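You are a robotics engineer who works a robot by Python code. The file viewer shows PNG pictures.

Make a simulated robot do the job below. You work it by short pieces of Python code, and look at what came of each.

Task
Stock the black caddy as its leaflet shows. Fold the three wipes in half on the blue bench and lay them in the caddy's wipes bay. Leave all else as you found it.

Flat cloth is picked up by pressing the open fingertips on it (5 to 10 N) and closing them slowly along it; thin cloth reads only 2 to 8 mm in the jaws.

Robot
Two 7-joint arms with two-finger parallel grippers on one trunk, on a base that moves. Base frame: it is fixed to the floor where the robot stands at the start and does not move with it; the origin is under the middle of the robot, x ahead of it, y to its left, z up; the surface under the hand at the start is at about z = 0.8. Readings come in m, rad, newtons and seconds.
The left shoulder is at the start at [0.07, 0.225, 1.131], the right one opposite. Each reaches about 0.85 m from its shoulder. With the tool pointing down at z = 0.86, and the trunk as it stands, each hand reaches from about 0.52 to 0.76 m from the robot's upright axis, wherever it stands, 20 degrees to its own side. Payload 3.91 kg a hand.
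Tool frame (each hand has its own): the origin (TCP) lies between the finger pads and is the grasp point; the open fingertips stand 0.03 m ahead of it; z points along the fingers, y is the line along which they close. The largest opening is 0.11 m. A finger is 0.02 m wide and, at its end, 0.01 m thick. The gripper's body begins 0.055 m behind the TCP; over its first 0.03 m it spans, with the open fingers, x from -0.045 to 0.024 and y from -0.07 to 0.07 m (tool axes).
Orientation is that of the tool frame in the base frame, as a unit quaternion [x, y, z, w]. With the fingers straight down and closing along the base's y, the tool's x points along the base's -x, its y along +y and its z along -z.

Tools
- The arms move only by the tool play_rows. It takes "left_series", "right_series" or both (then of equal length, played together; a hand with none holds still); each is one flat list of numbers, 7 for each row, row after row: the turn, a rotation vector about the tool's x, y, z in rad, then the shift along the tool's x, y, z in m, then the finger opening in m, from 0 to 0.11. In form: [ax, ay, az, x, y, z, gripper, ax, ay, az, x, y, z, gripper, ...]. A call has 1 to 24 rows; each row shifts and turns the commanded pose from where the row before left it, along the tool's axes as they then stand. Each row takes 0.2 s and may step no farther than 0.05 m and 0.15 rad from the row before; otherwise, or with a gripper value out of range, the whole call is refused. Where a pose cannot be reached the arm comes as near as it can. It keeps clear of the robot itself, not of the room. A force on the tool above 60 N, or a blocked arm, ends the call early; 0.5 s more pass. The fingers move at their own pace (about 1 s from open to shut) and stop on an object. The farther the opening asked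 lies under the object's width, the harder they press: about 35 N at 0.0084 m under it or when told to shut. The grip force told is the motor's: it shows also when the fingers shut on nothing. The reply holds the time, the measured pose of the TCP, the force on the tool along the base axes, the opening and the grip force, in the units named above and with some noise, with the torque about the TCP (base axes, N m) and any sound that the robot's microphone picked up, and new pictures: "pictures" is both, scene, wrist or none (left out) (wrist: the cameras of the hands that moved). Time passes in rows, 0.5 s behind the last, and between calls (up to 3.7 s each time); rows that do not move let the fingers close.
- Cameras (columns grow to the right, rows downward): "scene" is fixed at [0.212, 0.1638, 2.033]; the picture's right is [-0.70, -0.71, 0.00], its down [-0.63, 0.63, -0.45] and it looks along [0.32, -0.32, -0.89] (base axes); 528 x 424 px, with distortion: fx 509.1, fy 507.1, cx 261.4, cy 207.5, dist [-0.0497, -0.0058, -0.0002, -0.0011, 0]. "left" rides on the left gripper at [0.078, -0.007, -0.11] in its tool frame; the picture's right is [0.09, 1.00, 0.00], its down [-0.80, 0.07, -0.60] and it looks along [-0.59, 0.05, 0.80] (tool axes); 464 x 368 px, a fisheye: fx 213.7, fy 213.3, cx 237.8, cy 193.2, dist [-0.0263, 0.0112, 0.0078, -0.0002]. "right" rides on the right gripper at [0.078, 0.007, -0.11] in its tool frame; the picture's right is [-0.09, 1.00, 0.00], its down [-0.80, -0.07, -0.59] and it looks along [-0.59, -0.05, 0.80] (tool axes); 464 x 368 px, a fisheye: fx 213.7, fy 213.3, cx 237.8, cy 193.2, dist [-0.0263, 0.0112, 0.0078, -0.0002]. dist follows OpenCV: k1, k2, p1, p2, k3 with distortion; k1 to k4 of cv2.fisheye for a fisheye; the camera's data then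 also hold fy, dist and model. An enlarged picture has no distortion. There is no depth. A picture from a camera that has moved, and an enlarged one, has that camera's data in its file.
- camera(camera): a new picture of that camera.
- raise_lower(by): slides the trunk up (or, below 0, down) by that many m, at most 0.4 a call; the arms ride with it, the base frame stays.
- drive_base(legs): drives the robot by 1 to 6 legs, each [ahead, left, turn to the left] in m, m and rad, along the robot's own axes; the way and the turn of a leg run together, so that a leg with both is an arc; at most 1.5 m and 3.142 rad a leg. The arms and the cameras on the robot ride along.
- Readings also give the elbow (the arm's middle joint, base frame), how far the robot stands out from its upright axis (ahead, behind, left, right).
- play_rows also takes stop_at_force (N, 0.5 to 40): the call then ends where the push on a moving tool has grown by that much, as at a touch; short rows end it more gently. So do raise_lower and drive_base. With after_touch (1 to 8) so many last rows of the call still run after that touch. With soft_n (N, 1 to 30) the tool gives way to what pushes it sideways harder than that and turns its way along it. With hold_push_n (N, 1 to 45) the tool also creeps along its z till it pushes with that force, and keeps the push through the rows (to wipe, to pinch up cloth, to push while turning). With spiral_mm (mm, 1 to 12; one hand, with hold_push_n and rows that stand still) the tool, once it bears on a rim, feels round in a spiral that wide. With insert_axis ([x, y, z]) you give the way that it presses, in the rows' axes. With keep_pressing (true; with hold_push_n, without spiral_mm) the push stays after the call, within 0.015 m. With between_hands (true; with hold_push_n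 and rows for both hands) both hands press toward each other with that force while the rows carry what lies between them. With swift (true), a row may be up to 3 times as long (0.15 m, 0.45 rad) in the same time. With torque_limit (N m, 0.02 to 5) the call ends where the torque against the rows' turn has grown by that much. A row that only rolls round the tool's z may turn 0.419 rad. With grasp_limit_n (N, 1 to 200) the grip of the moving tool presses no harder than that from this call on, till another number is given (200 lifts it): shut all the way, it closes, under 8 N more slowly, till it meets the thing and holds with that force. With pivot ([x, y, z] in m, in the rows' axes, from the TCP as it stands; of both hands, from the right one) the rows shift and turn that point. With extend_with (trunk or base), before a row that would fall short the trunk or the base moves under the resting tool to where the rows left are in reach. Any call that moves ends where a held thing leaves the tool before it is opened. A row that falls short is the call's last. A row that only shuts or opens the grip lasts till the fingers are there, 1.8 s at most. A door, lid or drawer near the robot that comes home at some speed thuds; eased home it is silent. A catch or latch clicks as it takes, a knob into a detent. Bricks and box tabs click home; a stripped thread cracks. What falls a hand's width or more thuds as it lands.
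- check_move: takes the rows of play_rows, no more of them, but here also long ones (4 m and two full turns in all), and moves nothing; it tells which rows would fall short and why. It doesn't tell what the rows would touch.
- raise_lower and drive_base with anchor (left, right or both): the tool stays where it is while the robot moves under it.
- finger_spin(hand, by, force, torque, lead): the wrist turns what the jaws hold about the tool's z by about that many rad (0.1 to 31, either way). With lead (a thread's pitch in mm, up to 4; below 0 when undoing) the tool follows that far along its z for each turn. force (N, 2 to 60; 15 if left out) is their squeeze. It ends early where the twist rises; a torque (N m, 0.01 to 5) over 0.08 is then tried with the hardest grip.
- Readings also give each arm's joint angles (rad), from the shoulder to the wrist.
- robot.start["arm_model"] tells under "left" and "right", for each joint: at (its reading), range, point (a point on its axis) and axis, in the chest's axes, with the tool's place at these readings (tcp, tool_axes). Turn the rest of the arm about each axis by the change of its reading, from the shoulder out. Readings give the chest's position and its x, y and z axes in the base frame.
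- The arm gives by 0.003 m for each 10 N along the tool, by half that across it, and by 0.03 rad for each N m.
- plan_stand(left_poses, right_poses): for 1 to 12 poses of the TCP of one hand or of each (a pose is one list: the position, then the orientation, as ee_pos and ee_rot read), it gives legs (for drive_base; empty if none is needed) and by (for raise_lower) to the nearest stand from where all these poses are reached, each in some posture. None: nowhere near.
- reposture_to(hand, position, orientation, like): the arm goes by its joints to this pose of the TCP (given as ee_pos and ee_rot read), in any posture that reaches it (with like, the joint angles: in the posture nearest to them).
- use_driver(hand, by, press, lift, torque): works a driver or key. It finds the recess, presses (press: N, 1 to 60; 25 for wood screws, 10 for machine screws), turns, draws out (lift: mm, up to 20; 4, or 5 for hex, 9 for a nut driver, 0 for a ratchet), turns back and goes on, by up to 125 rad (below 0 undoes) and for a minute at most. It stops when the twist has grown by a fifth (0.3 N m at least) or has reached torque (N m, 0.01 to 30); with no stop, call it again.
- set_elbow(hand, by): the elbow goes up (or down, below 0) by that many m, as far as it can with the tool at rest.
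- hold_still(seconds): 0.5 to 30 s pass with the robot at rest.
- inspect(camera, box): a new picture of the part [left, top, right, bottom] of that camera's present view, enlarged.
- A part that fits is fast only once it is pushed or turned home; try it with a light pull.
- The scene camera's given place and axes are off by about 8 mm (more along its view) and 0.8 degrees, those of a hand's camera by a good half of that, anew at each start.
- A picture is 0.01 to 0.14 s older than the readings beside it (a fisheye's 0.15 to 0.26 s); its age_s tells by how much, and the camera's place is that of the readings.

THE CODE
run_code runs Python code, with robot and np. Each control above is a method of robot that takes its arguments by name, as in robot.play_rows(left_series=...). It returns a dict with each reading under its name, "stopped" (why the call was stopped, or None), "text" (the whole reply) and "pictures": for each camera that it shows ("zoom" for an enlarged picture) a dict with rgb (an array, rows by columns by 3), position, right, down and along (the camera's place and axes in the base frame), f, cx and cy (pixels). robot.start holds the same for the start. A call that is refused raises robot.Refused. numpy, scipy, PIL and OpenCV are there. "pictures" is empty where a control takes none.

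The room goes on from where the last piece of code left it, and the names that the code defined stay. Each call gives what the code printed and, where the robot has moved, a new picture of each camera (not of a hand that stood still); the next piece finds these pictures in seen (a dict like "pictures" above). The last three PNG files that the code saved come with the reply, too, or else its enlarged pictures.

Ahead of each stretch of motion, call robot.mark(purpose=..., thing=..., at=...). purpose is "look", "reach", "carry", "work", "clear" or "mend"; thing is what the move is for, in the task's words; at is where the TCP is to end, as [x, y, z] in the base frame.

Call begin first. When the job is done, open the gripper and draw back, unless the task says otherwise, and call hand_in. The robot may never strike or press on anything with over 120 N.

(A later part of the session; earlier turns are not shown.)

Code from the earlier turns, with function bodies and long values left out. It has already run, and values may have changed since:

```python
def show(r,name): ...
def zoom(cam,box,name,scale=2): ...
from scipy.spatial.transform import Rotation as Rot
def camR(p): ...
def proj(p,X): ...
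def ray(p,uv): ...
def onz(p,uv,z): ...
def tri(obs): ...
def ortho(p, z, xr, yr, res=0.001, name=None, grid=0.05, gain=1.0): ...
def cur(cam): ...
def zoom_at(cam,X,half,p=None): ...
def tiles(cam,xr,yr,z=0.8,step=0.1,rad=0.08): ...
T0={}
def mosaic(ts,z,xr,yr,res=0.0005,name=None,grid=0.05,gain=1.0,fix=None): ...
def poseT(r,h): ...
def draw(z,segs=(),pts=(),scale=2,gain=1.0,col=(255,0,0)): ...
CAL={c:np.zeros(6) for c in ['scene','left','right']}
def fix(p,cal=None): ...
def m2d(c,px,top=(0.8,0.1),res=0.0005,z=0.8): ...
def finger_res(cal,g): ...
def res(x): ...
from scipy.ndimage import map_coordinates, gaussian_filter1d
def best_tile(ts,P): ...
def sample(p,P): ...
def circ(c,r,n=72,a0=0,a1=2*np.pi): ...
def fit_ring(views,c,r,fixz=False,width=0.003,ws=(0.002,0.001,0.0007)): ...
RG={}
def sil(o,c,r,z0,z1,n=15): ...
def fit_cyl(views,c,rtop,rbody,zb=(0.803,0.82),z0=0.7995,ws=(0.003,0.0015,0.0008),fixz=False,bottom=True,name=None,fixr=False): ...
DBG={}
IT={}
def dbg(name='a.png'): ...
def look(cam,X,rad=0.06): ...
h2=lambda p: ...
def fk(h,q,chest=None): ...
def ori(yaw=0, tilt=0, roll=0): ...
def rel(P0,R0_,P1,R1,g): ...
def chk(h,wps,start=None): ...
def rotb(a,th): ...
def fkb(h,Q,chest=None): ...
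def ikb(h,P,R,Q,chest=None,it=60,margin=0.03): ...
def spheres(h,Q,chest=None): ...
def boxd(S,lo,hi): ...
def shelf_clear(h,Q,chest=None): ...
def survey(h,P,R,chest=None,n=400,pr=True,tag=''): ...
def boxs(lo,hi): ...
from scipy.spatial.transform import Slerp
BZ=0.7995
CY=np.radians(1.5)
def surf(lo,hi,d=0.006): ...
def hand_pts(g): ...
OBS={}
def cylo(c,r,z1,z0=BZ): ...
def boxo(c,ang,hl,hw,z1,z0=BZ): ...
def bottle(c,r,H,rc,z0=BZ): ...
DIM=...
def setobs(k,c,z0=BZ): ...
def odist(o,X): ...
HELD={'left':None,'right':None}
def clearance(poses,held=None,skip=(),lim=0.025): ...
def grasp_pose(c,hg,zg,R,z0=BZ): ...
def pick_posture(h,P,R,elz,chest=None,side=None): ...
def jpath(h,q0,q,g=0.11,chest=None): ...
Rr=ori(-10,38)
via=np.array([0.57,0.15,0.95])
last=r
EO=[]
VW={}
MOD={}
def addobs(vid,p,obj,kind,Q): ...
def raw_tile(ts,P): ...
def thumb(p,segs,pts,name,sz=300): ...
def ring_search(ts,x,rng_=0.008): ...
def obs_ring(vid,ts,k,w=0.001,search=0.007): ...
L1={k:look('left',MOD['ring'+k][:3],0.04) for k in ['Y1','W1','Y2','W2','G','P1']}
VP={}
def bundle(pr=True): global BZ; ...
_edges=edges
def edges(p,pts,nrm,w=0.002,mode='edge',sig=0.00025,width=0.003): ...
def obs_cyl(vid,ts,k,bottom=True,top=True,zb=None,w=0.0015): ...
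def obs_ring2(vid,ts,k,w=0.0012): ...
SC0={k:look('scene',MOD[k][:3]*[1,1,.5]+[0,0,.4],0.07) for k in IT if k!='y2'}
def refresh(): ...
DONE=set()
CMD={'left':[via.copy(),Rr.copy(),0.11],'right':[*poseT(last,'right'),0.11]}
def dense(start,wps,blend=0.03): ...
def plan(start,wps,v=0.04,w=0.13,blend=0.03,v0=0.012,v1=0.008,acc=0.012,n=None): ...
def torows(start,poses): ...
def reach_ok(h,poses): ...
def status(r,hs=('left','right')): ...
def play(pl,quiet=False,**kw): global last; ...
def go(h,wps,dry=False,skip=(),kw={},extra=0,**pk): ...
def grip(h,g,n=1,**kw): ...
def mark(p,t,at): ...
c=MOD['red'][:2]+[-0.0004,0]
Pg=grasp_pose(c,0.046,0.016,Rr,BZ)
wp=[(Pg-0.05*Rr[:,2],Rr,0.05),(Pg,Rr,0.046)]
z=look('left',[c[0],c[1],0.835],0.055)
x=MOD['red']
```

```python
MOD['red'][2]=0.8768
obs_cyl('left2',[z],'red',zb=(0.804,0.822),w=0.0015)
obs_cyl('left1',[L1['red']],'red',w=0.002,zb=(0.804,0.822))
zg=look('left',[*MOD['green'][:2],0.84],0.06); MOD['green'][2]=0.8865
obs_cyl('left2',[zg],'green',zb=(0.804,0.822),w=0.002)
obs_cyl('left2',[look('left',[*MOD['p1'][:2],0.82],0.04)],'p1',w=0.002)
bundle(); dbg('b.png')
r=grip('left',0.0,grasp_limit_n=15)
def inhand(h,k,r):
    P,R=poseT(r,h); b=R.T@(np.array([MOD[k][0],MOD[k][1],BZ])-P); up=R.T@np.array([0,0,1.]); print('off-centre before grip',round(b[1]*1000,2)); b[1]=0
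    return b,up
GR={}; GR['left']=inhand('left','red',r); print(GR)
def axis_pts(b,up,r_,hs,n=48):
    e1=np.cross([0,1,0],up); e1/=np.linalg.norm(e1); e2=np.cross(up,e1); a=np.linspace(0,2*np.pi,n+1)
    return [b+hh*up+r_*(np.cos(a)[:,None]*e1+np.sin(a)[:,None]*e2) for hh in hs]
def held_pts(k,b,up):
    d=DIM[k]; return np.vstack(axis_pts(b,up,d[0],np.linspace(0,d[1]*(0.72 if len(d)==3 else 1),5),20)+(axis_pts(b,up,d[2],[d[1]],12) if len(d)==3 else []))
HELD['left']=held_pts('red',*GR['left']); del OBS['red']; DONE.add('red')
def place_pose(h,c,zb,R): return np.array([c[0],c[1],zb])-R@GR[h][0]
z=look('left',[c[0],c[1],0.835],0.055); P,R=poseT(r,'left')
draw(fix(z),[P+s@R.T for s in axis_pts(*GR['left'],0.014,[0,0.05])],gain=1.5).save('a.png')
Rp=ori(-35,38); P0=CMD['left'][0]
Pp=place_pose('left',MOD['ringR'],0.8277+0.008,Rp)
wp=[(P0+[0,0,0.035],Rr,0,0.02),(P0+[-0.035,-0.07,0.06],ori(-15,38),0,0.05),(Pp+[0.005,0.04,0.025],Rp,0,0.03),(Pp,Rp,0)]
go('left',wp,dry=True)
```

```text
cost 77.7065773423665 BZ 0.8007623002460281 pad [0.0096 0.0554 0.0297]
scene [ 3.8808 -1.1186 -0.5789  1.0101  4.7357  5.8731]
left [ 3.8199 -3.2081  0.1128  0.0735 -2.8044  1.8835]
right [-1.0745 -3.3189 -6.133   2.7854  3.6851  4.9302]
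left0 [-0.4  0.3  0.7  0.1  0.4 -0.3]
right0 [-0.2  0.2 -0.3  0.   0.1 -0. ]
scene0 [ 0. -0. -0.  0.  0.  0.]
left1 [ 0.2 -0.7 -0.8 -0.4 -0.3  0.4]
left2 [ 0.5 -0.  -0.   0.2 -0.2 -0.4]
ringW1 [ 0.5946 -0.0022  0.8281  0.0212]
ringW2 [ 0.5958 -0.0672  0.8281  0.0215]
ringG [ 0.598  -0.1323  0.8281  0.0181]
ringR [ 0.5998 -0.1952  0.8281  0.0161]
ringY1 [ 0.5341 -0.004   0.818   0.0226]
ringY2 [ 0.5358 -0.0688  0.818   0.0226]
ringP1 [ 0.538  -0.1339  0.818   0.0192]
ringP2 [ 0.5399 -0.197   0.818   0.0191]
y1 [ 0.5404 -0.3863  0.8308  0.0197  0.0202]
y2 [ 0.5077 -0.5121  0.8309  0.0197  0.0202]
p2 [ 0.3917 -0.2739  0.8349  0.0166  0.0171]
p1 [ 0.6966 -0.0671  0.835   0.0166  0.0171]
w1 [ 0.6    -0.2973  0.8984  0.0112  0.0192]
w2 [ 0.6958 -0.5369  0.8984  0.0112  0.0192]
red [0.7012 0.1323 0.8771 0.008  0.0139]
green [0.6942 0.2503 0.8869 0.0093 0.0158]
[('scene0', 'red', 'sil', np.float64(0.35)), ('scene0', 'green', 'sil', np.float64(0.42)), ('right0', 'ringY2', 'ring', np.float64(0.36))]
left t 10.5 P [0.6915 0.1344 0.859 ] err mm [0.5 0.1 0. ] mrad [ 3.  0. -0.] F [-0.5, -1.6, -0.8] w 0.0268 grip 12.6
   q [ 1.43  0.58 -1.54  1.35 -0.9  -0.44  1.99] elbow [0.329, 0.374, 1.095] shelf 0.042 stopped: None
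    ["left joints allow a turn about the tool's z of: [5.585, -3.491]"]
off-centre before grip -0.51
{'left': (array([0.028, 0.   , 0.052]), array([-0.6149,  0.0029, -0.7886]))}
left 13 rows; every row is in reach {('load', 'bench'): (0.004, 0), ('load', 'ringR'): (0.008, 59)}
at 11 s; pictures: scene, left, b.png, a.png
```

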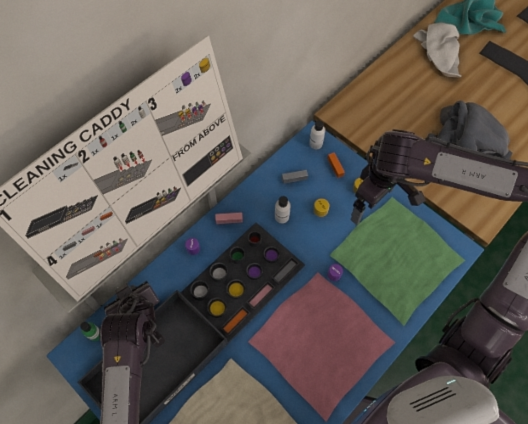

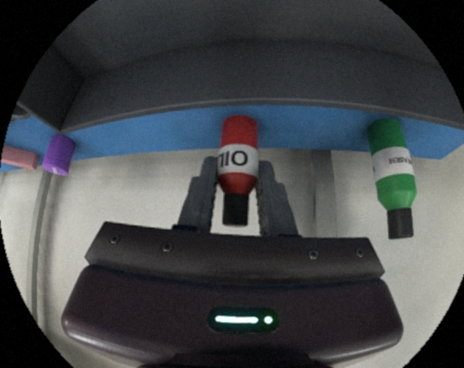

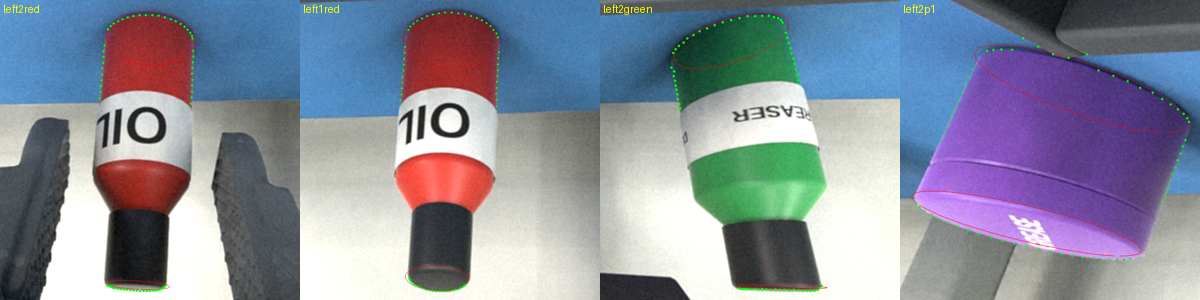

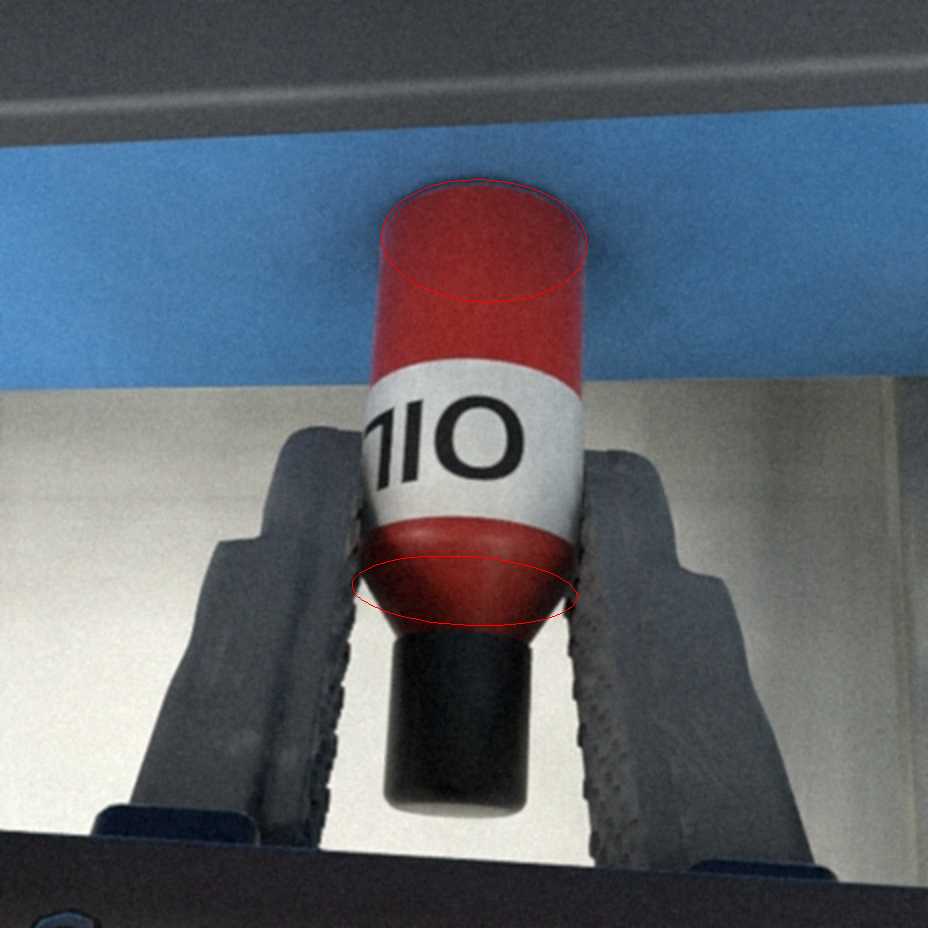

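```python
def armsim(h,ps):
    ch=(np.array(last['chest position']),np.array(last['chest axes']).T); Q=np.array([last[h+'_joint angles']]); out=[]
    for p,r_,g in ps:
        Q,e=ikb(h,p,r_,Q,ch,it=15); out.append((Q[0],e[0]))
    Qs=np.array([o[0] for o in out]); el=fkb(h,Qs,ch)[2][:,3]
    print('   sim: shelf',shelf_clear(h,Qs,ch).min().round(3),'err',round(max(o[1] for o in out),4),'end q',Qs[-1].round(2),'elbow z min',el[:,2].min().round(2))
    return Qs
wp=[(P0+[-0.012,0,0.03],Rr,0,0.02),(P0+[-0.045,-0.06,0.062],ori(-15,38),0,0.05),(Pp+[0.005,0.04,0.025],Rp,0,0.03),(Pp,Rp,0)]
ps=go('left',wp,dry=True); armsim('left',ps)
mark('carry','red bottle',place_pose('left',MOD['ringR'],0.805,Rp))
r=go('left',wp)
def overlay(h,k,ring,name='a.png',rad=0.045):
    P,R=poseT(last,h); x=MOD['ring'+ring]; z=look(h,x[:3]+[0,0,0.012],rad)
    draw(fix(z),[P+s@R.T for s in axis_pts(*GR[h],DIM[k][0],[0])]+[circ(x[:3],x[3])[0]],gain=2).save(name); return z
z=overlay('left','red','R')
```

```text
left 13 rows; every row is in reach {('load', 'bench'): (0.0038, 0), ('load', 'bay'): (0.0187, 20), ('load', 'ringR'): (0.008, 59)}
   sim: shelf 0.036 err 0.0 end q [ 1.49 -0.09 -1.54  1.12 -0.98 -0.43  2.01] elbow z min 1.1
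left t 13.7 P [ 0.5919 -0.1901  0.8937] err mm [ 0.2 -0.6 -0.2] mrad [ 1.  1. -3.] F [-0.3, -1.0, -1.0] w 0.0268 grip 12.2
   q [ 1.49 -0.08 -1.53  1.14 -0.99 -0.44  2.02] elbow [0.367, 0.182, 1.107] shelf 0.088 stopped: None
    ["left joints allow a turn about the tool's z of: [2.967, -2.094]"]
at 14 s; pictures: scene, left, a.png
```

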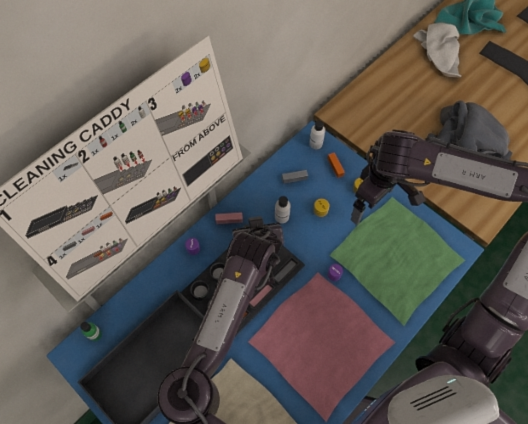

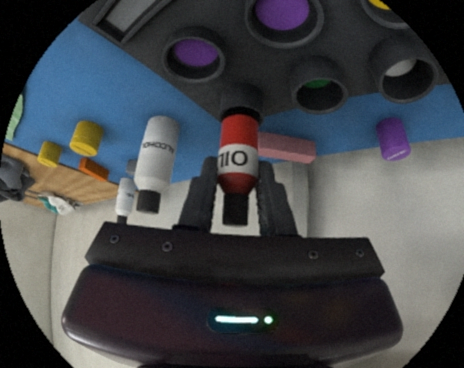

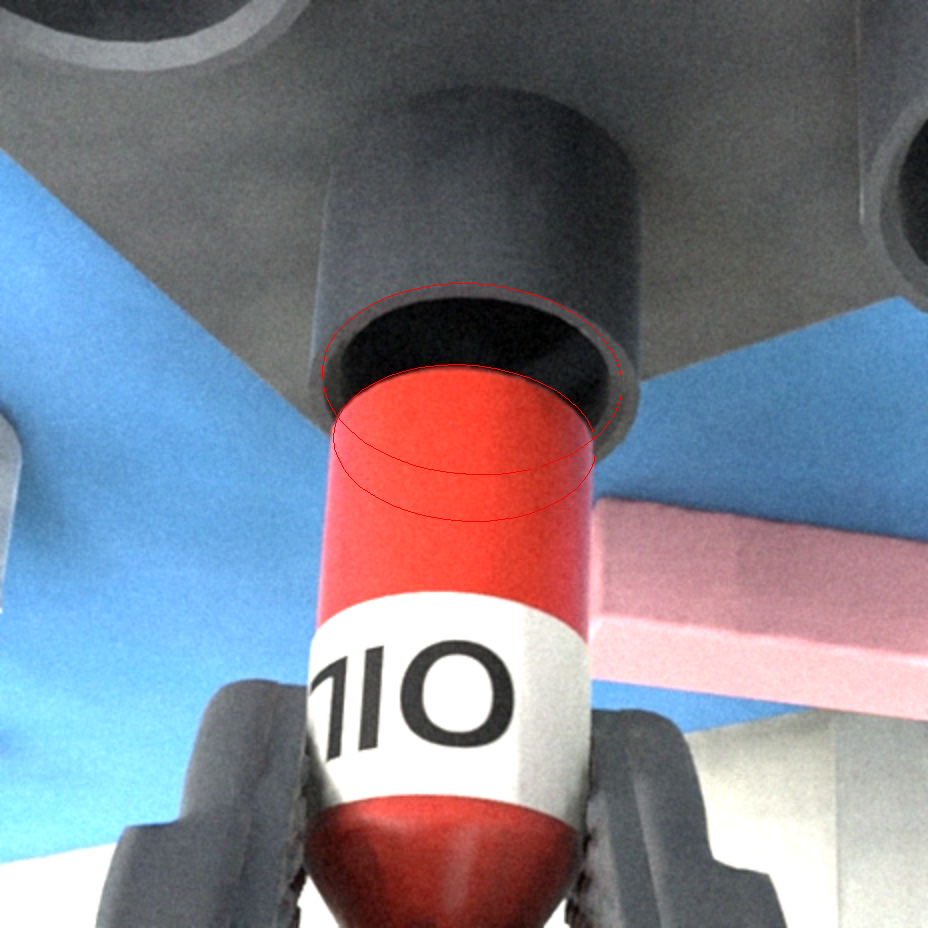

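```python
def told(vid,X):
    p=VW[vid]; c=p['cam']; a=fix(p); b=fix(p,{c:CAL[c]+VP[vid]})
    return a['position']+camR(a)@(camR(b).T@(np.array(X)-b['position']))
def see_rings(h,vid,ks,w=0.0012):
    for k in ks: obs_ring2(vid,[look(h,MOD['ring'+k][:3],0.032)],k,w)
see_rings('left','left3',['R','G','W2','P2','P1'])
for k in ['w1','p1','y1']: obs_cyl('left3',[look('left',MOD[k][:3]*[1,1,.5]+[0,0,.4],0.06 if k=='w1' else 0.035)],k,zb=(0.804,0.824))
bundle(); dbg('b.png')
X=told('left3',MOD['ringR'][:3]); P,R=poseT(last,'left'); b=P+R@GR['left'][0]; print(X,b,(X-b)*1000,R@GR['left'][1])
```

```text
cost 88.64767919053243 BZ 0.8007787506665285 pad [0.0096 0.0554 0.0298]
scene [ 4.1618 -1.2874 -0.4434  1.1168  5.1221  6.1752]
left [ 3.7277 -2.6444 -0.0399 -0.0239 -2.8451  2.0024]
right [-1.3696 -3.4082 -6.0889  2.8055  3.6177  5.0392]
left0 [-0.5 -0.1  0.8  0.2  0.4 -0.4]
right0 [-0.3  0.4 -0.3  0.2  0.1 -0. ]
scene0 [ 0. -0. -0.  0.  0.  0.]
left1 [ 0.2 -0.9 -0.6 -0.4 -0.3  0.4]
left2 [ 0.5 -0.2  0.1  0.3 -0.2 -0.4]
left3 [ 0.2  0.7 -0.4 -0.2 -0.2  0.1]
ringW1 [ 0.5947 -0.0021  0.8281  0.0212]
ringW2 [ 0.5962 -0.0672  0.8281  0.0213]
ringG [ 0.5981 -0.1322  0.8281  0.0181]
ringR [ 0.5999 -0.1951  0.8281  0.0161]
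ringY1 [ 0.5342 -0.0039  0.8181  0.0226]
ringY2 [ 0.5359 -0.0687  0.8181  0.0226]
ringP1 [ 0.5381 -0.1338  0.8181  0.0192]
ringP2 [ 0.5401 -0.1969  0.8181  0.019 ]
y1 [ 0.5405 -0.3862  0.8311  0.0196  0.0202]
y2 [ 0.5078 -0.5119  0.8311  0.0196  0.0202]
p2 [ 0.3919 -0.2738  0.835   0.0166  0.0171]
p1 [ 0.6967 -0.067   0.835   0.0166  0.017 ]
w1 [ 0.6    -0.2972  0.899   0.0109  0.0192]
w2 [ 0.6959 -0.5367  0.899   0.0109  0.0192]
red [0.7012 0.1323 0.8771 0.008  0.0139]
green [0.6943 0.2503 0.8869 0.0093 0.0158]
[('scene0', 'w2', 'top', np.float64(0.31)), ('scene0', 'red', 'sil', np.float64(0.35)), ('scene0', 'green', 'sil', np.float64(0.42)), ('right0', 'ringY2', 'ring', np.float64(0.35))]
[ 0.5999 -0.195   0.8283] [ 0.6    -0.1957  0.8355] [-0.085   0.7558 -7.1217] [0.0017 0.0017 1.    ]
at 14 s; pictures: b.png
```

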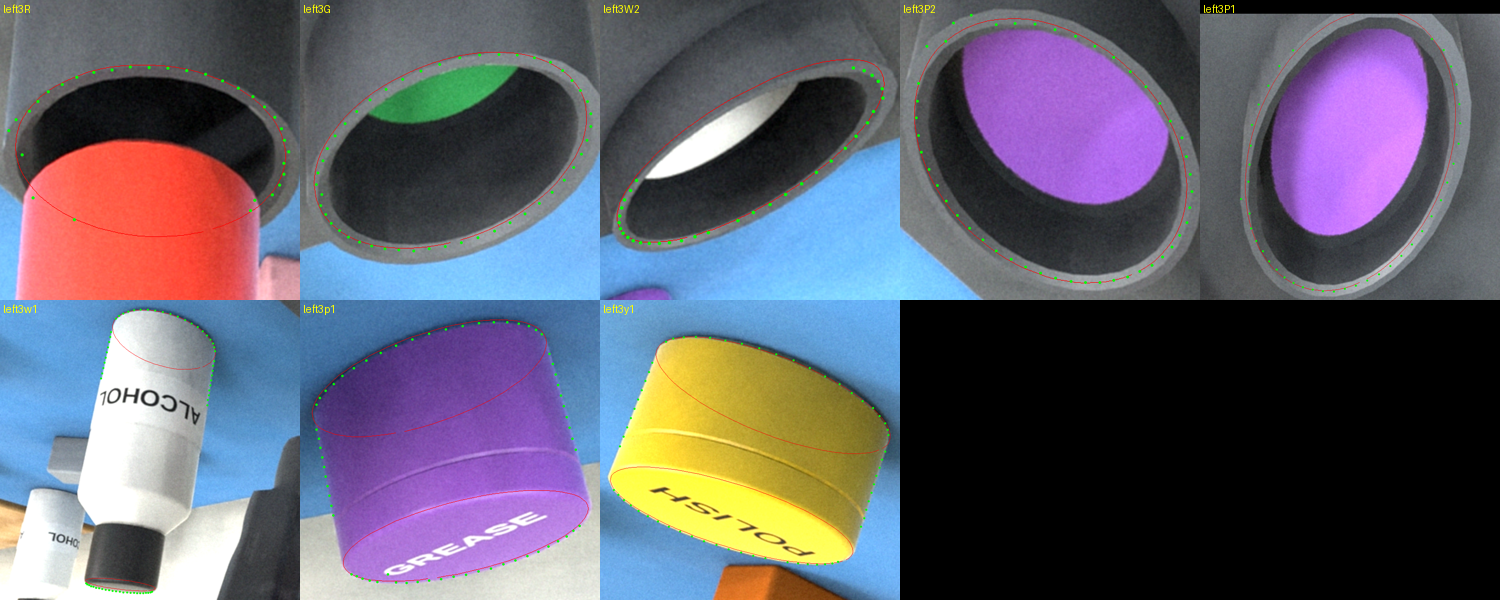

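```python
def insert(h,X,zfloor=0.803,force=6,R=None):
    P,Rm=poseT(last,h); b=P+Rm@GR[h][0]; d=np.r_[(X-b)[:2],0]; Pc,Rc,g=CMD[h]; R=Rc if R is None else R
    tot=b[2]-zfloor; n=int(np.ceil(tot/0.005)); ps=[(Pc+d-[0,0,0.002],R,g)]+[(Pc+d-[0,0,0.002+(tot-0.002)*(i+1)/n],R,g) for i in range(n)]
    r=play({h:ps},stop_at_force=force); P,Rm=poseT(r,h); b=P+Rm@GR[h][0]; print('base of the item at',b,'off',((b-X)[:2]*1000).round(1)); return b
b=insert('left',X)
z=overlay('left','red','R')
```

```text
left t 16.0 P [ 0.5917 -0.1888  0.8649] err mm [0. 0. 0.] mrad [ 1.  1. -3.] F [0.0, -2.2, -0.7] w 0.0268 grip 13.1
   q [ 1.45 -0.08 -1.58  1.14 -0.92 -0.44  2.  ] elbow [0.366, 0.183, 1.095] shelf 0.096 stopped: stopped in row 8 (left hand): the force on the tool changed by as much as was asked; the commanded pose now lies on the row's line, as far along as the tool got
    ["left joints allow a turn about the tool's z of: [2.618, -2.094]", "stopped in row 8 (left hand): the force on the tool changed by as much as was asked; the commanded pose now lies on the row's line, as far along as the tool got"]
base of the item at [ 0.5998 -0.1944  0.8067] off [-0.1  0.5]
at 16 s; pictures: scene, left, a.png
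```

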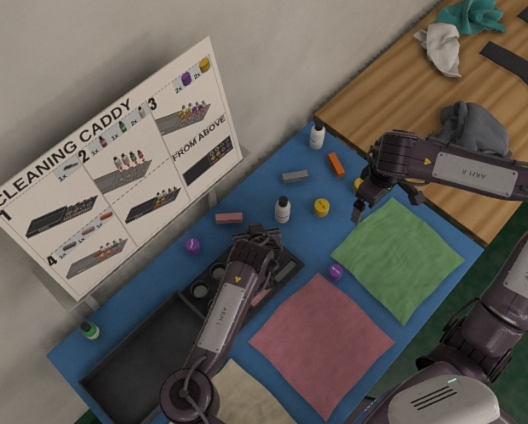

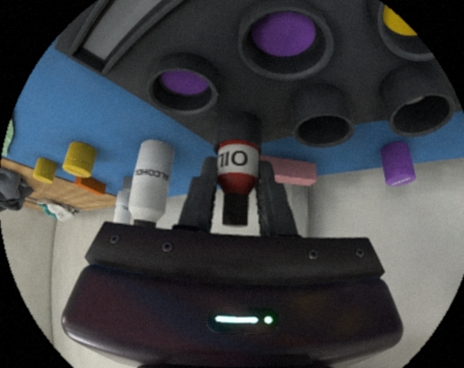

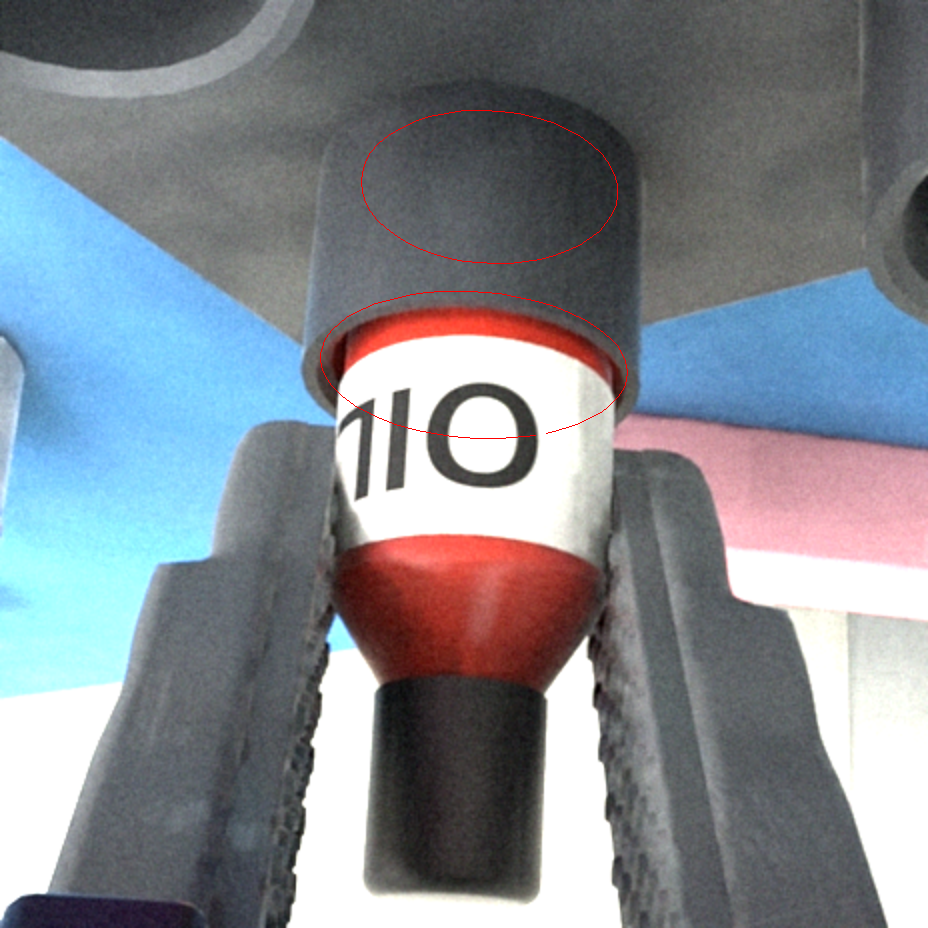

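```python
FLOOR=0.806
def placed(h,k,ring):
    HELD[h]=None; setobs(k,MOD['ring'+ring],FLOOR); DONE.add(k)
placed('left','red','R'); refresh()
P0,Rc,_=CMD['left']
Rg=ori(-5,38); Pg=grasp_pose(MOD['green'],0.047,0.016,Rg,BZ)
back=P0-0.065*Rc[:,2]
CMD['left'][2]=0.044
wp=[(back,Rc,0.046,0.03),(np.array([0.56,0.05,0.935]),ori(-18,38),0.05,0.1),(Pg-0.085*Rg[:,2],Rg,0.05,0.04),(Pg,Rg,0.05)]
ps=go('left',wp,dry=True); armsim('left',ps)
```

```text
left 18 rows; every row is in reach {('hand', 'ringR'): (0.0109, 0), ('hand', 'red'): (0.0076, 0), ('hand', 'green'): (0.009, 51)}
   sim: shelf 0.059 err 0.0 end q [ 1.38  0.82 -1.47  1.4  -0.88 -0.39  1.89] elbow z min 1.09
at 16 s; pictures: scene
```

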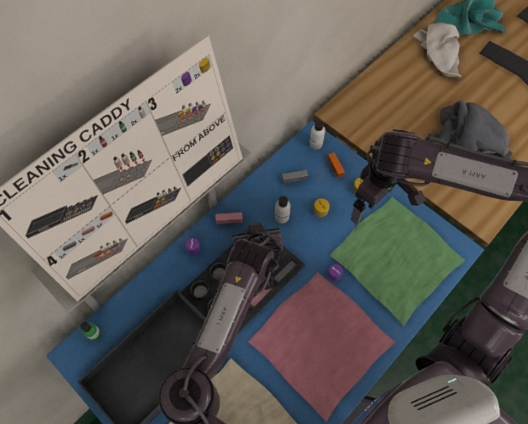

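```python
def release(h,thing,g,wps,**pk):
    P,R,_=CMD[h]; mark('clear',thing,wps[-1][0])
    ps=[(P,R,g)]+plan((P,R,g),wps,**pk); return play({h:ps})
release('left','red bottle',0.044,[(back,Rc,0.044)],v1=0.03)
mark('reach','green bottle',Pg)
r=go('left',wp[1:],v0=0.02)
def see_item(h,vid,k,rad=0.06,**kw):
    z=look(h,MOD[k][:3]*[1,1,.5]+[0,0,.4],rad); obs_cyl(vid,[z],k,**kw); return z
z=see_item('left','left4','green',zb=(0.804,0.822)); x=MOD['green']
draw(fix(z),[circ([x[0],x[1],BZ],x[4])[0],circ(x[:3],x[3])[0]],gain=1.5).save('a.png'); DBG.clear()
zoom('scene',[175,205,315,345],'b.png')
```

```text
left t 17.8 P [ 0.559  -0.1648  0.9168] err mm [0.1 1.  0.7] mrad [ 1.  0. -4.] F [-0.6, -1.9, -1.5] w 0.0438 grip 0.0
   q [ 1.5   0.04 -1.48  1.38 -1.09 -0.5   2.13] elbow [0.37, 0.216, 1.112] shelf 0.113 stopped: None
    ["left joints allow a turn about the tool's z of: [3.665, -1.745]"]
left t 21.4 P [0.6843 0.252  0.8604] err mm [-0.2  0.9  0. ] mrad [-1.  3. -2.] F [-0.2, -2.6, 0.8] w 0.0508 grip 0.1
   q [ 1.36  0.83 -1.45  1.42 -0.89 -0.4   1.88] elbow [0.282, 0.434, 1.09] shelf 0.071 stopped: None
    ["left joints allow a turn about the tool's z of: [5.411, -3.84]"]
at 21 s; pictures: scene, left, a.png, b.png
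```

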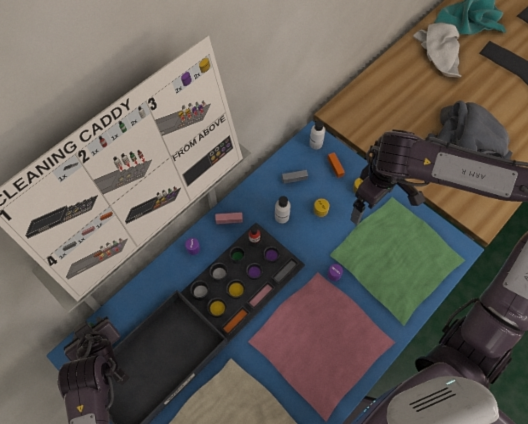

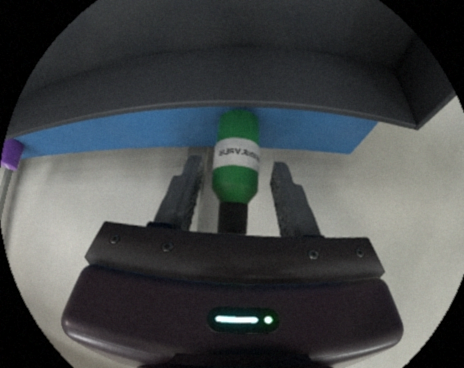

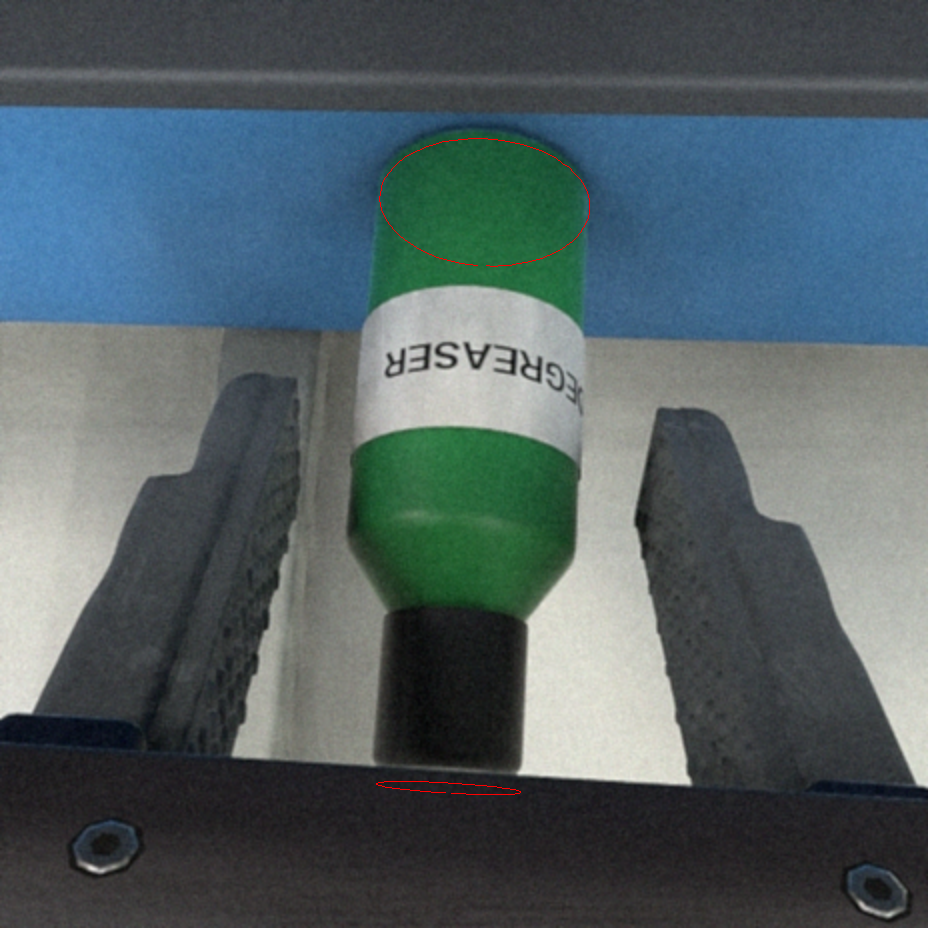

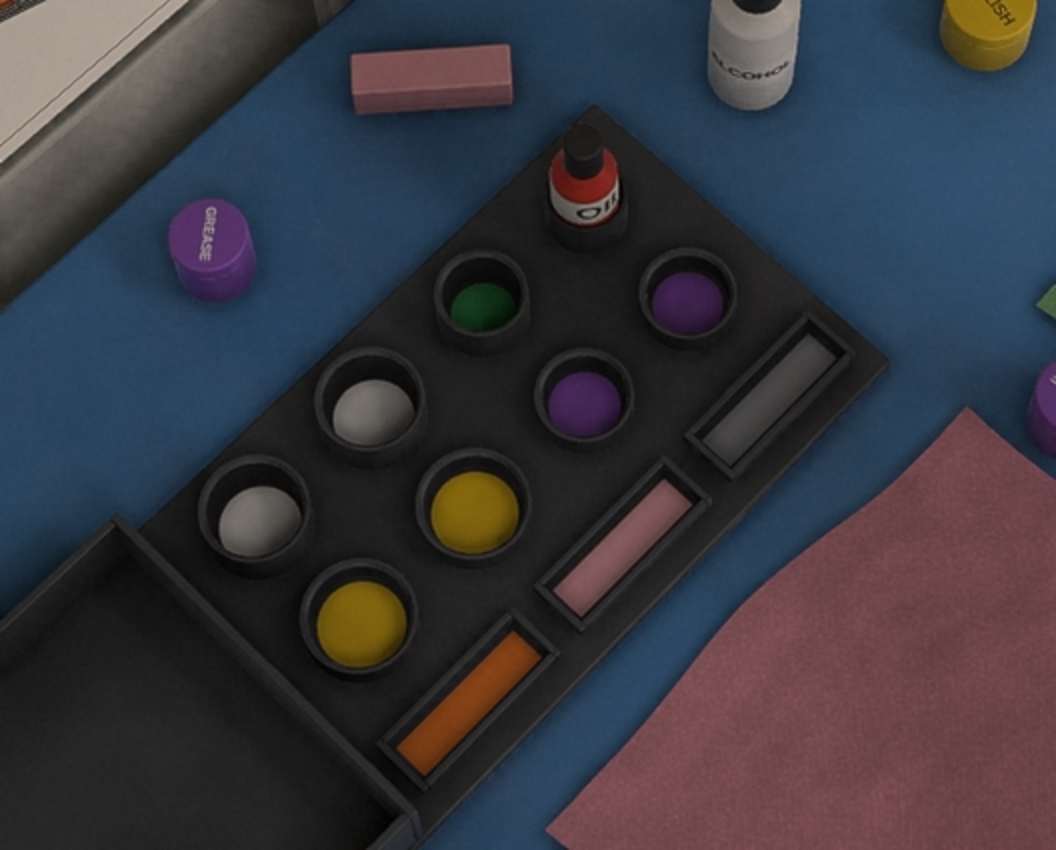

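```python
z=see_item('left','left4','green',zb=(0.804,0.822),top=False); x=MOD['green']; print(z['age_s'],z['position'])
EO[:]=[e for e in EO if e[:3]!=('left4','green','top')]
draw(fix(z),[circ([x[0],x[1],BZ],x[4])[0],circ(x[:3],x[3])[0]],gain=1.5).save('a.png'); DBG.clear()
print(robot.camera(camera='left')['text'])
```

```text
0.207 [0.5554 0.2578 0.8996]
taken
at 21 s; pictures: a.png
```

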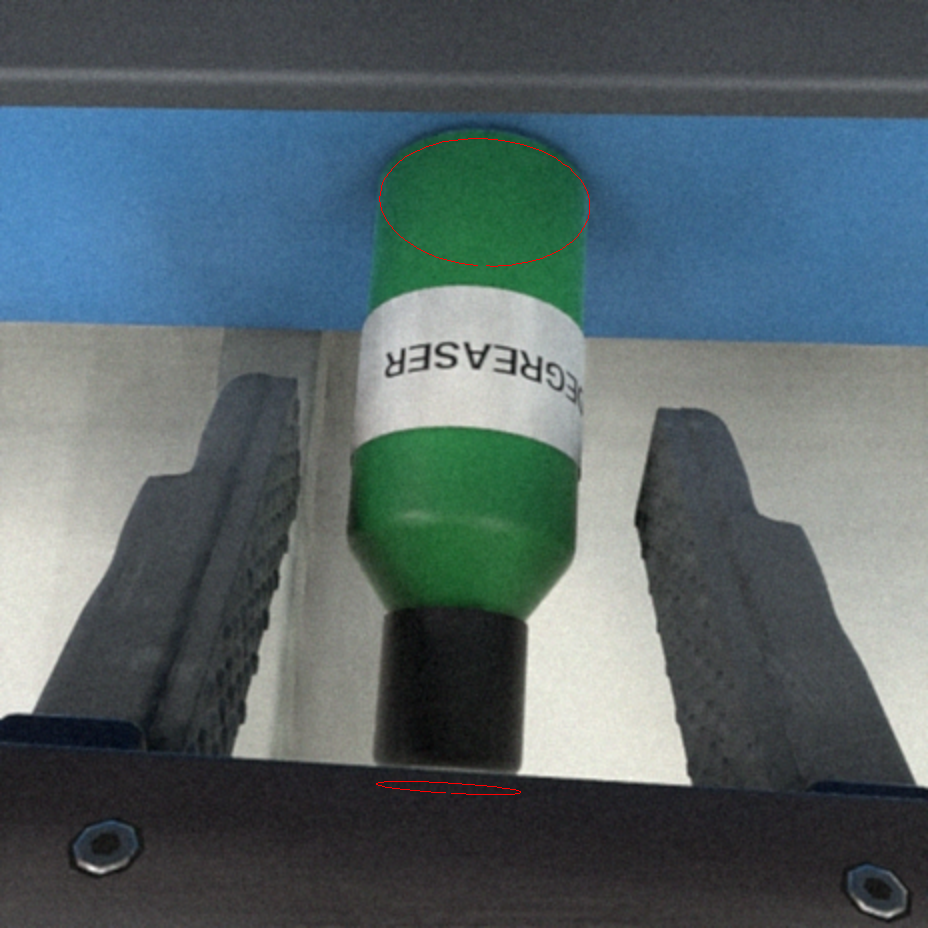

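```python
EO[:]=[e for e in EO if e[0]!='left4']; VW.pop('left4')
r=grip('left',0.0,grasp_limit_n=15)
def take(h,k,name='a.png'):
    GR[h]=inhand(h,k,last); HELD[h]=held_pts(k,*GR[h]); OBS.pop(k); DONE.add(k)
    P,R=poseT(last,h); b=P+R@GR[h][0]; z=look(h,b+[0,0,DIM[k][1]*0.45],max(0.04,DIM[k][1]*0.65)); p=fix(z)
    o=p['position']; a=np.arctan2(b[1]-o[1],b[0]-o[0]); res_=[]
    for kind,(Pt,N) in (('sil',sil(o,b,DIM[k][0],BZ+0.003,BZ+0.016,8)),('bot',circ([b[0],b[1],BZ],DIM[k][0],14,a+np.pi-.6,a+np.pi+.6))):
        if kind=='bot':
            v=Pt-o; N=np.cross(np.cross([0,0,1],N),v); N/=np.linalg.norm(N,axis=1)[:,None]; N*=np.sign(-N[:,2:])
        Q,S,d=edges(p,Pt,N,0.003,'chroma'); res_.append(d)
    print('side edges mm',(np.median(res_[0][:8])*1000).round(2),(np.median(res_[0][8:])*1000).round(2),'near bottom edge (out +) mm',(np.median(res_[1])*1000).round(2))
    draw(p,[P+s@R.T for s in axis_pts(*GR[h],DIM[k][0],[0]+([DIM[k][1]] if len(DIM[k])==2 else []))],gain=1.5).save(name)
take('left','green','b.png')
Rp=ori(-28,38); P0,Rc,_=CMD['left']
Pp=place_pose('left',MOD['ringG'],0.828+0.007,Rp)
wp=[(P0+[-0.010,0,0.03],Rc,0,0.02),(P0+[-0.04,-0.06,0.064],ori(-8,38),0,0.05),(Pp+[0.008,0.05,0.026],Rp,0,0.03),(Pp,Rp,0)]
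ps=go('left',wp,dry=True); armsim('left',ps)
```

```text
left t 23.1 P [0.6843 0.2517 0.8612] err mm [-0.2  0.6  0.8] mrad [ 3. -4. -3.] F [-0.3, -1.2, 1.4] w 0.0304 grip 12.2
   q [ 1.36  0.83 -1.45  1.42 -0.88 -0.4   1.88] elbow [0.282, 0.434, 1.089] shelf 0.071 stopped: None
    ["left joints allow a turn about the tool's z of: [5.411, -3.84]"]
off-centre before grip -0.73
side edges mm -0.2 -0.75 near bottom edge (out +) mm -0.4
left 14 rows; every row is in reach {('load', 'bench'): (0.0033, 0), ('load', 'bay'): (0.0181, 32), ('load', 'ringW2'): (0.0184, 51), ('load', 'ringG'): (0.0068, 59)}
   sim: shelf 0.049 err 0.0 end q [ 1.45  0.08 -1.48  1.32 -1.07 -0.55  2.13] elbow z min 1.09
at 23 s; pictures: scene, left, b.png
```

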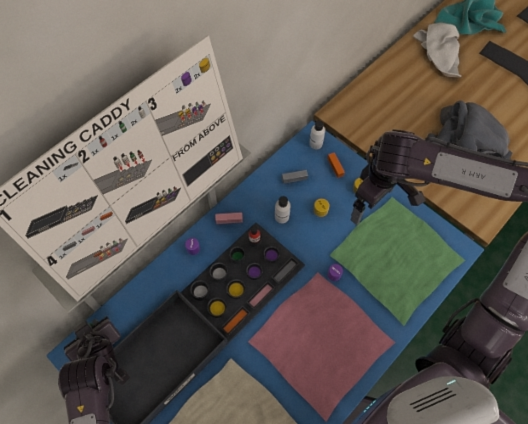

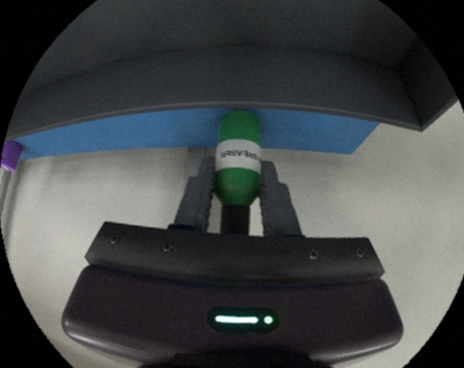

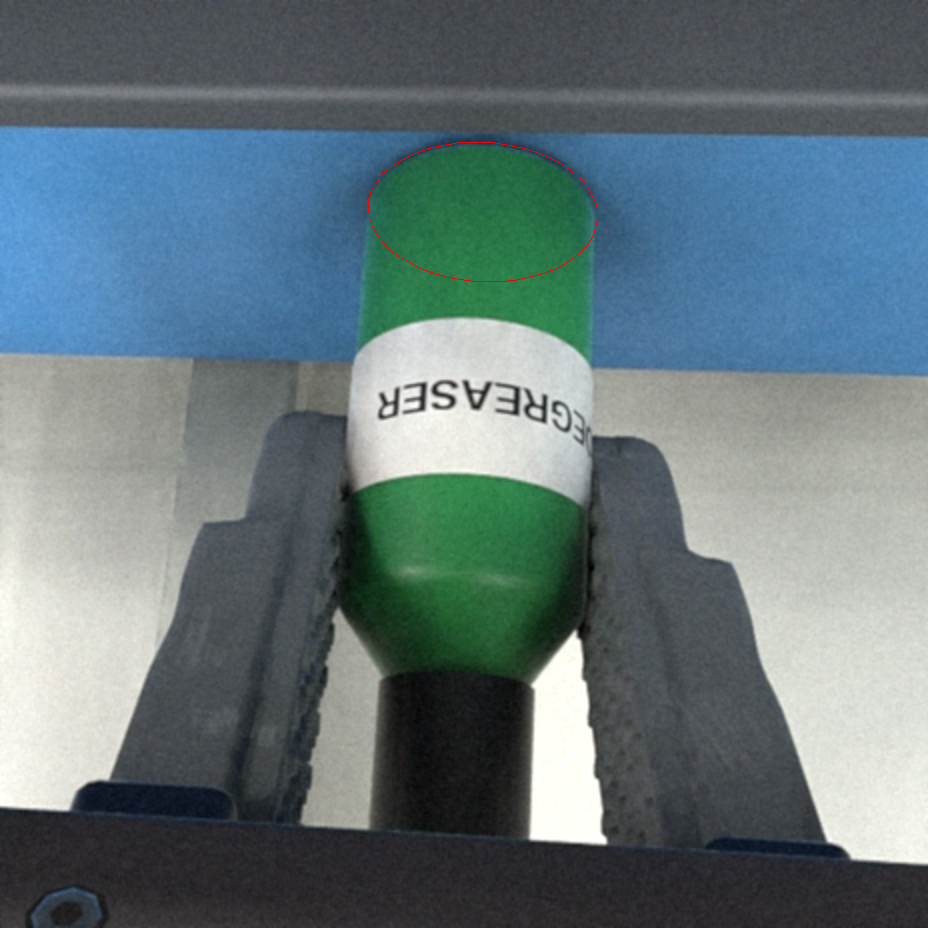

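```python
mark('carry','green bottle',place_pose('left',MOD['ringG'],FLOOR,Rp))
r=go('left',wp,extra=2)
def aim(h,vid,ring,rings,items=(),k=None):
    see_rings(h,vid,rings)
    for it in items: see_item(h,vid,it,rad=max(0.035,DIM[it][1]*0.65),zb=(0.804,0.822))
    bundle(pr=False); dbg('b.png')
    X=told(vid,MOD['ring'+ring][:3]); P,R=poseT(last,h); b=P+R@GR[h][0]
    print('view corr',(VP[vid]*1000).round(1),'ring',X,'to go mm',((X-b)*1000).round(2),'axis',R@GR[h][1]); overlay(h,k,ring); return X
X=aim('left','left5','G',['G','W2','P1','Y2'],['p1'],'green')
```

```text
left t 26.3 P [ 0.5895 -0.1271  0.8948] err mm [ 0.1  0.5 -0.7] mrad [-2. -0. -3.] F [-0.4, -1.0, -1.0] w 0.0304 grip 13.4
   q [ 1.47  0.1  -1.49  1.36 -1.07 -0.54  2.15] elbow [0.369, 0.234, 1.099] shelf 0.094 stopped: None
    ["left joints allow a turn about the tool's z of: [4.014, -2.269]"]
view corr [ 0.2 -0.4  0.1  0.   0.  -0. ] ring [ 0.5981 -0.1322  0.8281] to go mm [-0.04 -0.4  -6.22] axis [0.0047 0.0031 1.    ]
at 26 s; pictures: scene, left, b.png, a.png
```

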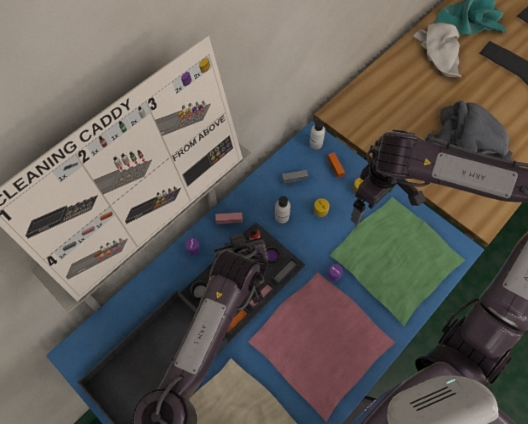

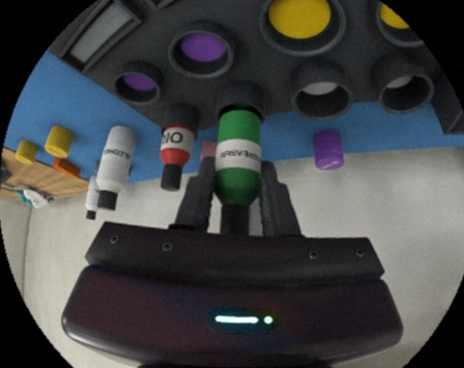

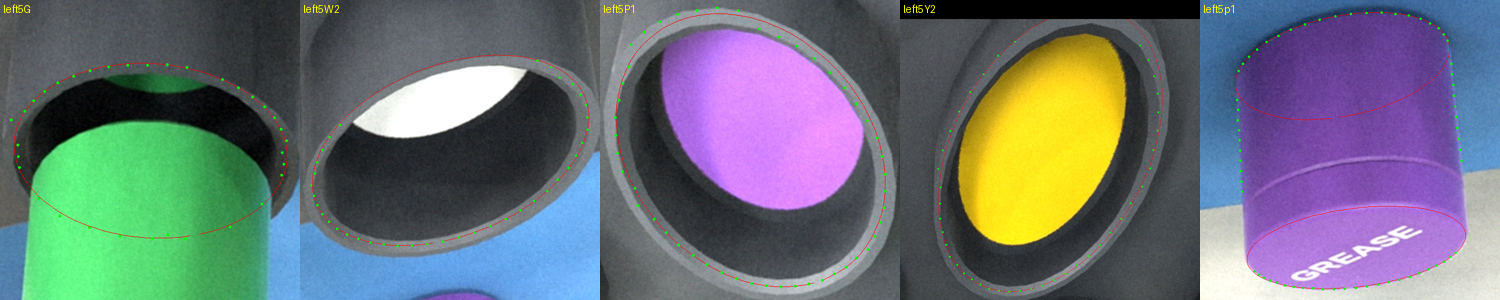

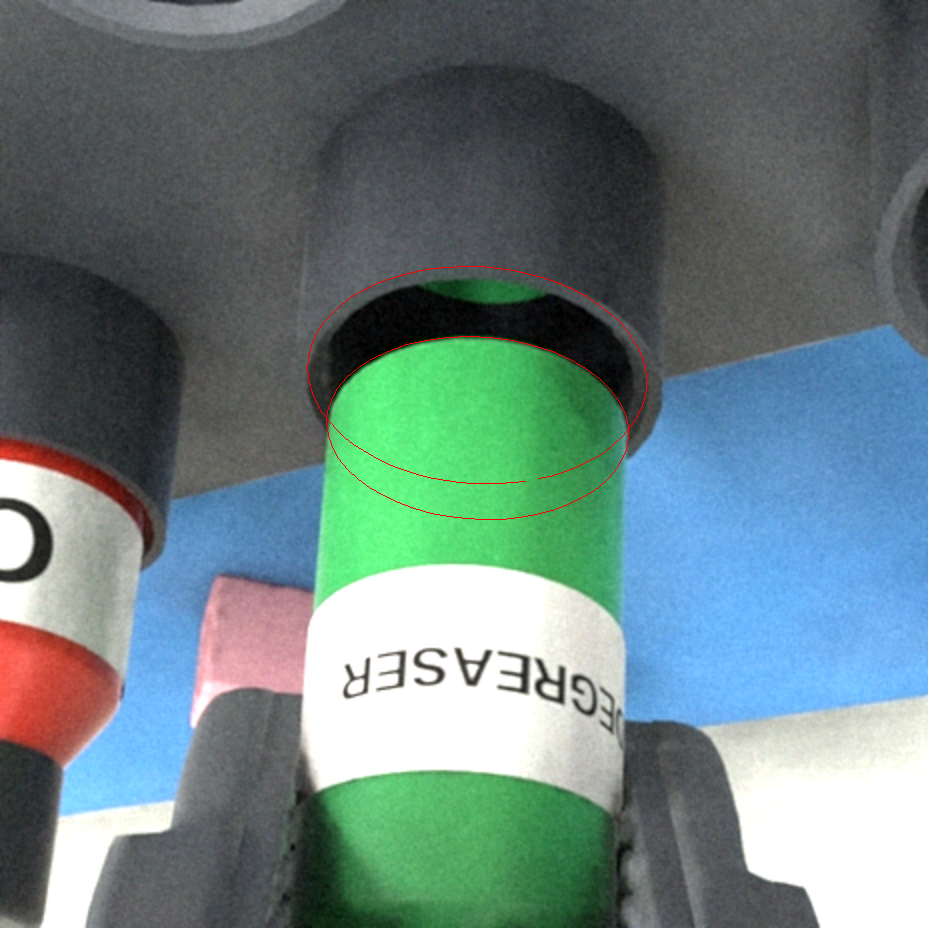

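```python
def play(pl,quiet=False,**kw):
    global last
    n=len(next(iter(pl.values()))); k=int(np.ceil(n/24)); cuts=np.linspace(0,n,k+1).round().astype(int)
    for a,b in zip(cuts[:-1],cuts[1:]):
        r=robot.play_rows(**{h+'_series':torows(CMD[h],ps[a:b]) for h,ps in pl.items()},**kw); last=r
        for h,ps in pl.items():
            seq=[tuple(CMD[h])]+list(ps[a:b]); CMD[h]=list(ps[b-1]); P,R=poseT(r,h)
            if r['stopped']:
                best=None
                for s0,s1 in zip(seq[:-1],seq[1:]):
                    d=s1[0]-s0[0]; t=np.clip((P-s0[0])@d/max(d@d,1e-12),0,1); q=s0[0]+t*d; e=np.linalg.norm(q-P)
                    if best is None or e<best[0]: best=(e,q,Slerp([0,1],Rot.from_matrix([s0[1],s1[1]]))(t).as_matrix(),s1[2])
                CMD[h]=list(best[1:])
            elif 'hold_push_n' in kw: CMD[h][0]=P
        if r['stopped']: break
    if not quiet: status(r,list(pl))
    return r
def status(r,hs=('left','right')):
    ch=(np.array(r['chest position']),np.array(r['chest axes']).T)
    for h in hs:
        P,R=poseT(r,h); q=np.array(r[h+'_joint angles'])
        print(h,'t',r['time'],'P',P,'err mm',((P-CMD[h][0])*1000).round(1),'mrad',(Rot.from_matrix(R@CMD[h][1].T).as_rotvec()*1000).round(0),'F',r[h+'_wrist_force'],'w',r[h+'_gripper_width'],'grip',r[h+'_finger_force'])
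        print('   q',q.round(2),'elbow',r[h+'_elbow'],'shelf %.3f'%shelf_clear(h,q[None],ch)[0])
    known=('time','left_','right_','trunk travel','robot x','stands out','chest','left joints allow','right joints allow')
    ex=[l for l in r['text'].split('\n') if not l.startswith(known)]
    if ex: print('   ',ex)
b=insert('left',X)
z=overlay('left','green','G')
placed('left','green','G'); refresh()
P0,Rc,_=CMD['left']; back=P0-0.062*Rc[:,2]
for yaw,tilt in ((-30,35),(-35,32),(-25,35)):
    Rg=ori(yaw,tilt); Pg=grasp_pose(MOD['p1'],0.027,0.025,Rg,BZ)
    print(yaw,tilt,Pg,clearance([(Pg,Rg,0.052)],lim=0.03)); armsim('left',[(Pg+[0,0,0.04]-0.02*Rg[:,2],Rg,0),(Pg,Rg,0)])
```

```text
left t 28.8 P [ 0.5896 -0.1277  0.8672] err mm [0.2 0.3 0. ] mrad [-2. -0. -3.] F [-0.7, -1.2, 0.2] w 0.0302 grip 13.4
   q [ 1.42  0.1  -1.52  1.34 -1.   -0.56  2.11] elbow [0.367, 0.234, 1.085] shelf 0.099
    ["stopped in row 8 (left hand): the force on the tool changed by as much as was asked; the commanded pose now lies on the row's line, as far along as the tool got"]
base of the item at [ 0.5983 -0.1324  0.8068] off [ 0.1 -0.2]
-30 35 [ 0.6842 -0.0598  0.8483] {('hand', 'p1'): (0.009, 0), ('hand', 'bay'): (0.029, 0), ('hand', 'bench'): (0.0185, 0), ('hand', 'green'): (0.0241, 0)}
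   sim: shelf 0.012 err 0.0 end q [ 1.44  0.1  -1.55  0.96 -0.9  -0.28  1.78] elbow z min 1.09
-35 32 [ 0.6858 -0.0594  0.849 ] {('hand', 'p1'): (0.009, 0), ('hand', 'bench'): (0.0187, 0), ('hand', 'wall'): (0.0268, 0)}
   sim: shelf -0.0 err 0.0 end q [ 1.46  0.06 -1.56  0.87 -0.95 -0.18  1.69] elbow z min 1.09
-25 35 [ 0.6836 -0.061   0.8483] {('hand', 'p1'): (0.009, 0), ('hand', 'bench'): (0.0185, 0), ('hand', 'green'): (0.018, 0)}
   sim: shelf 0.016 err 0.0 end q [ 1.43  0.08 -1.54  0.96 -0.92 -0.35  1.87] elbow z min 1.09
at 29 s; pictures: scene, left, a.png
```

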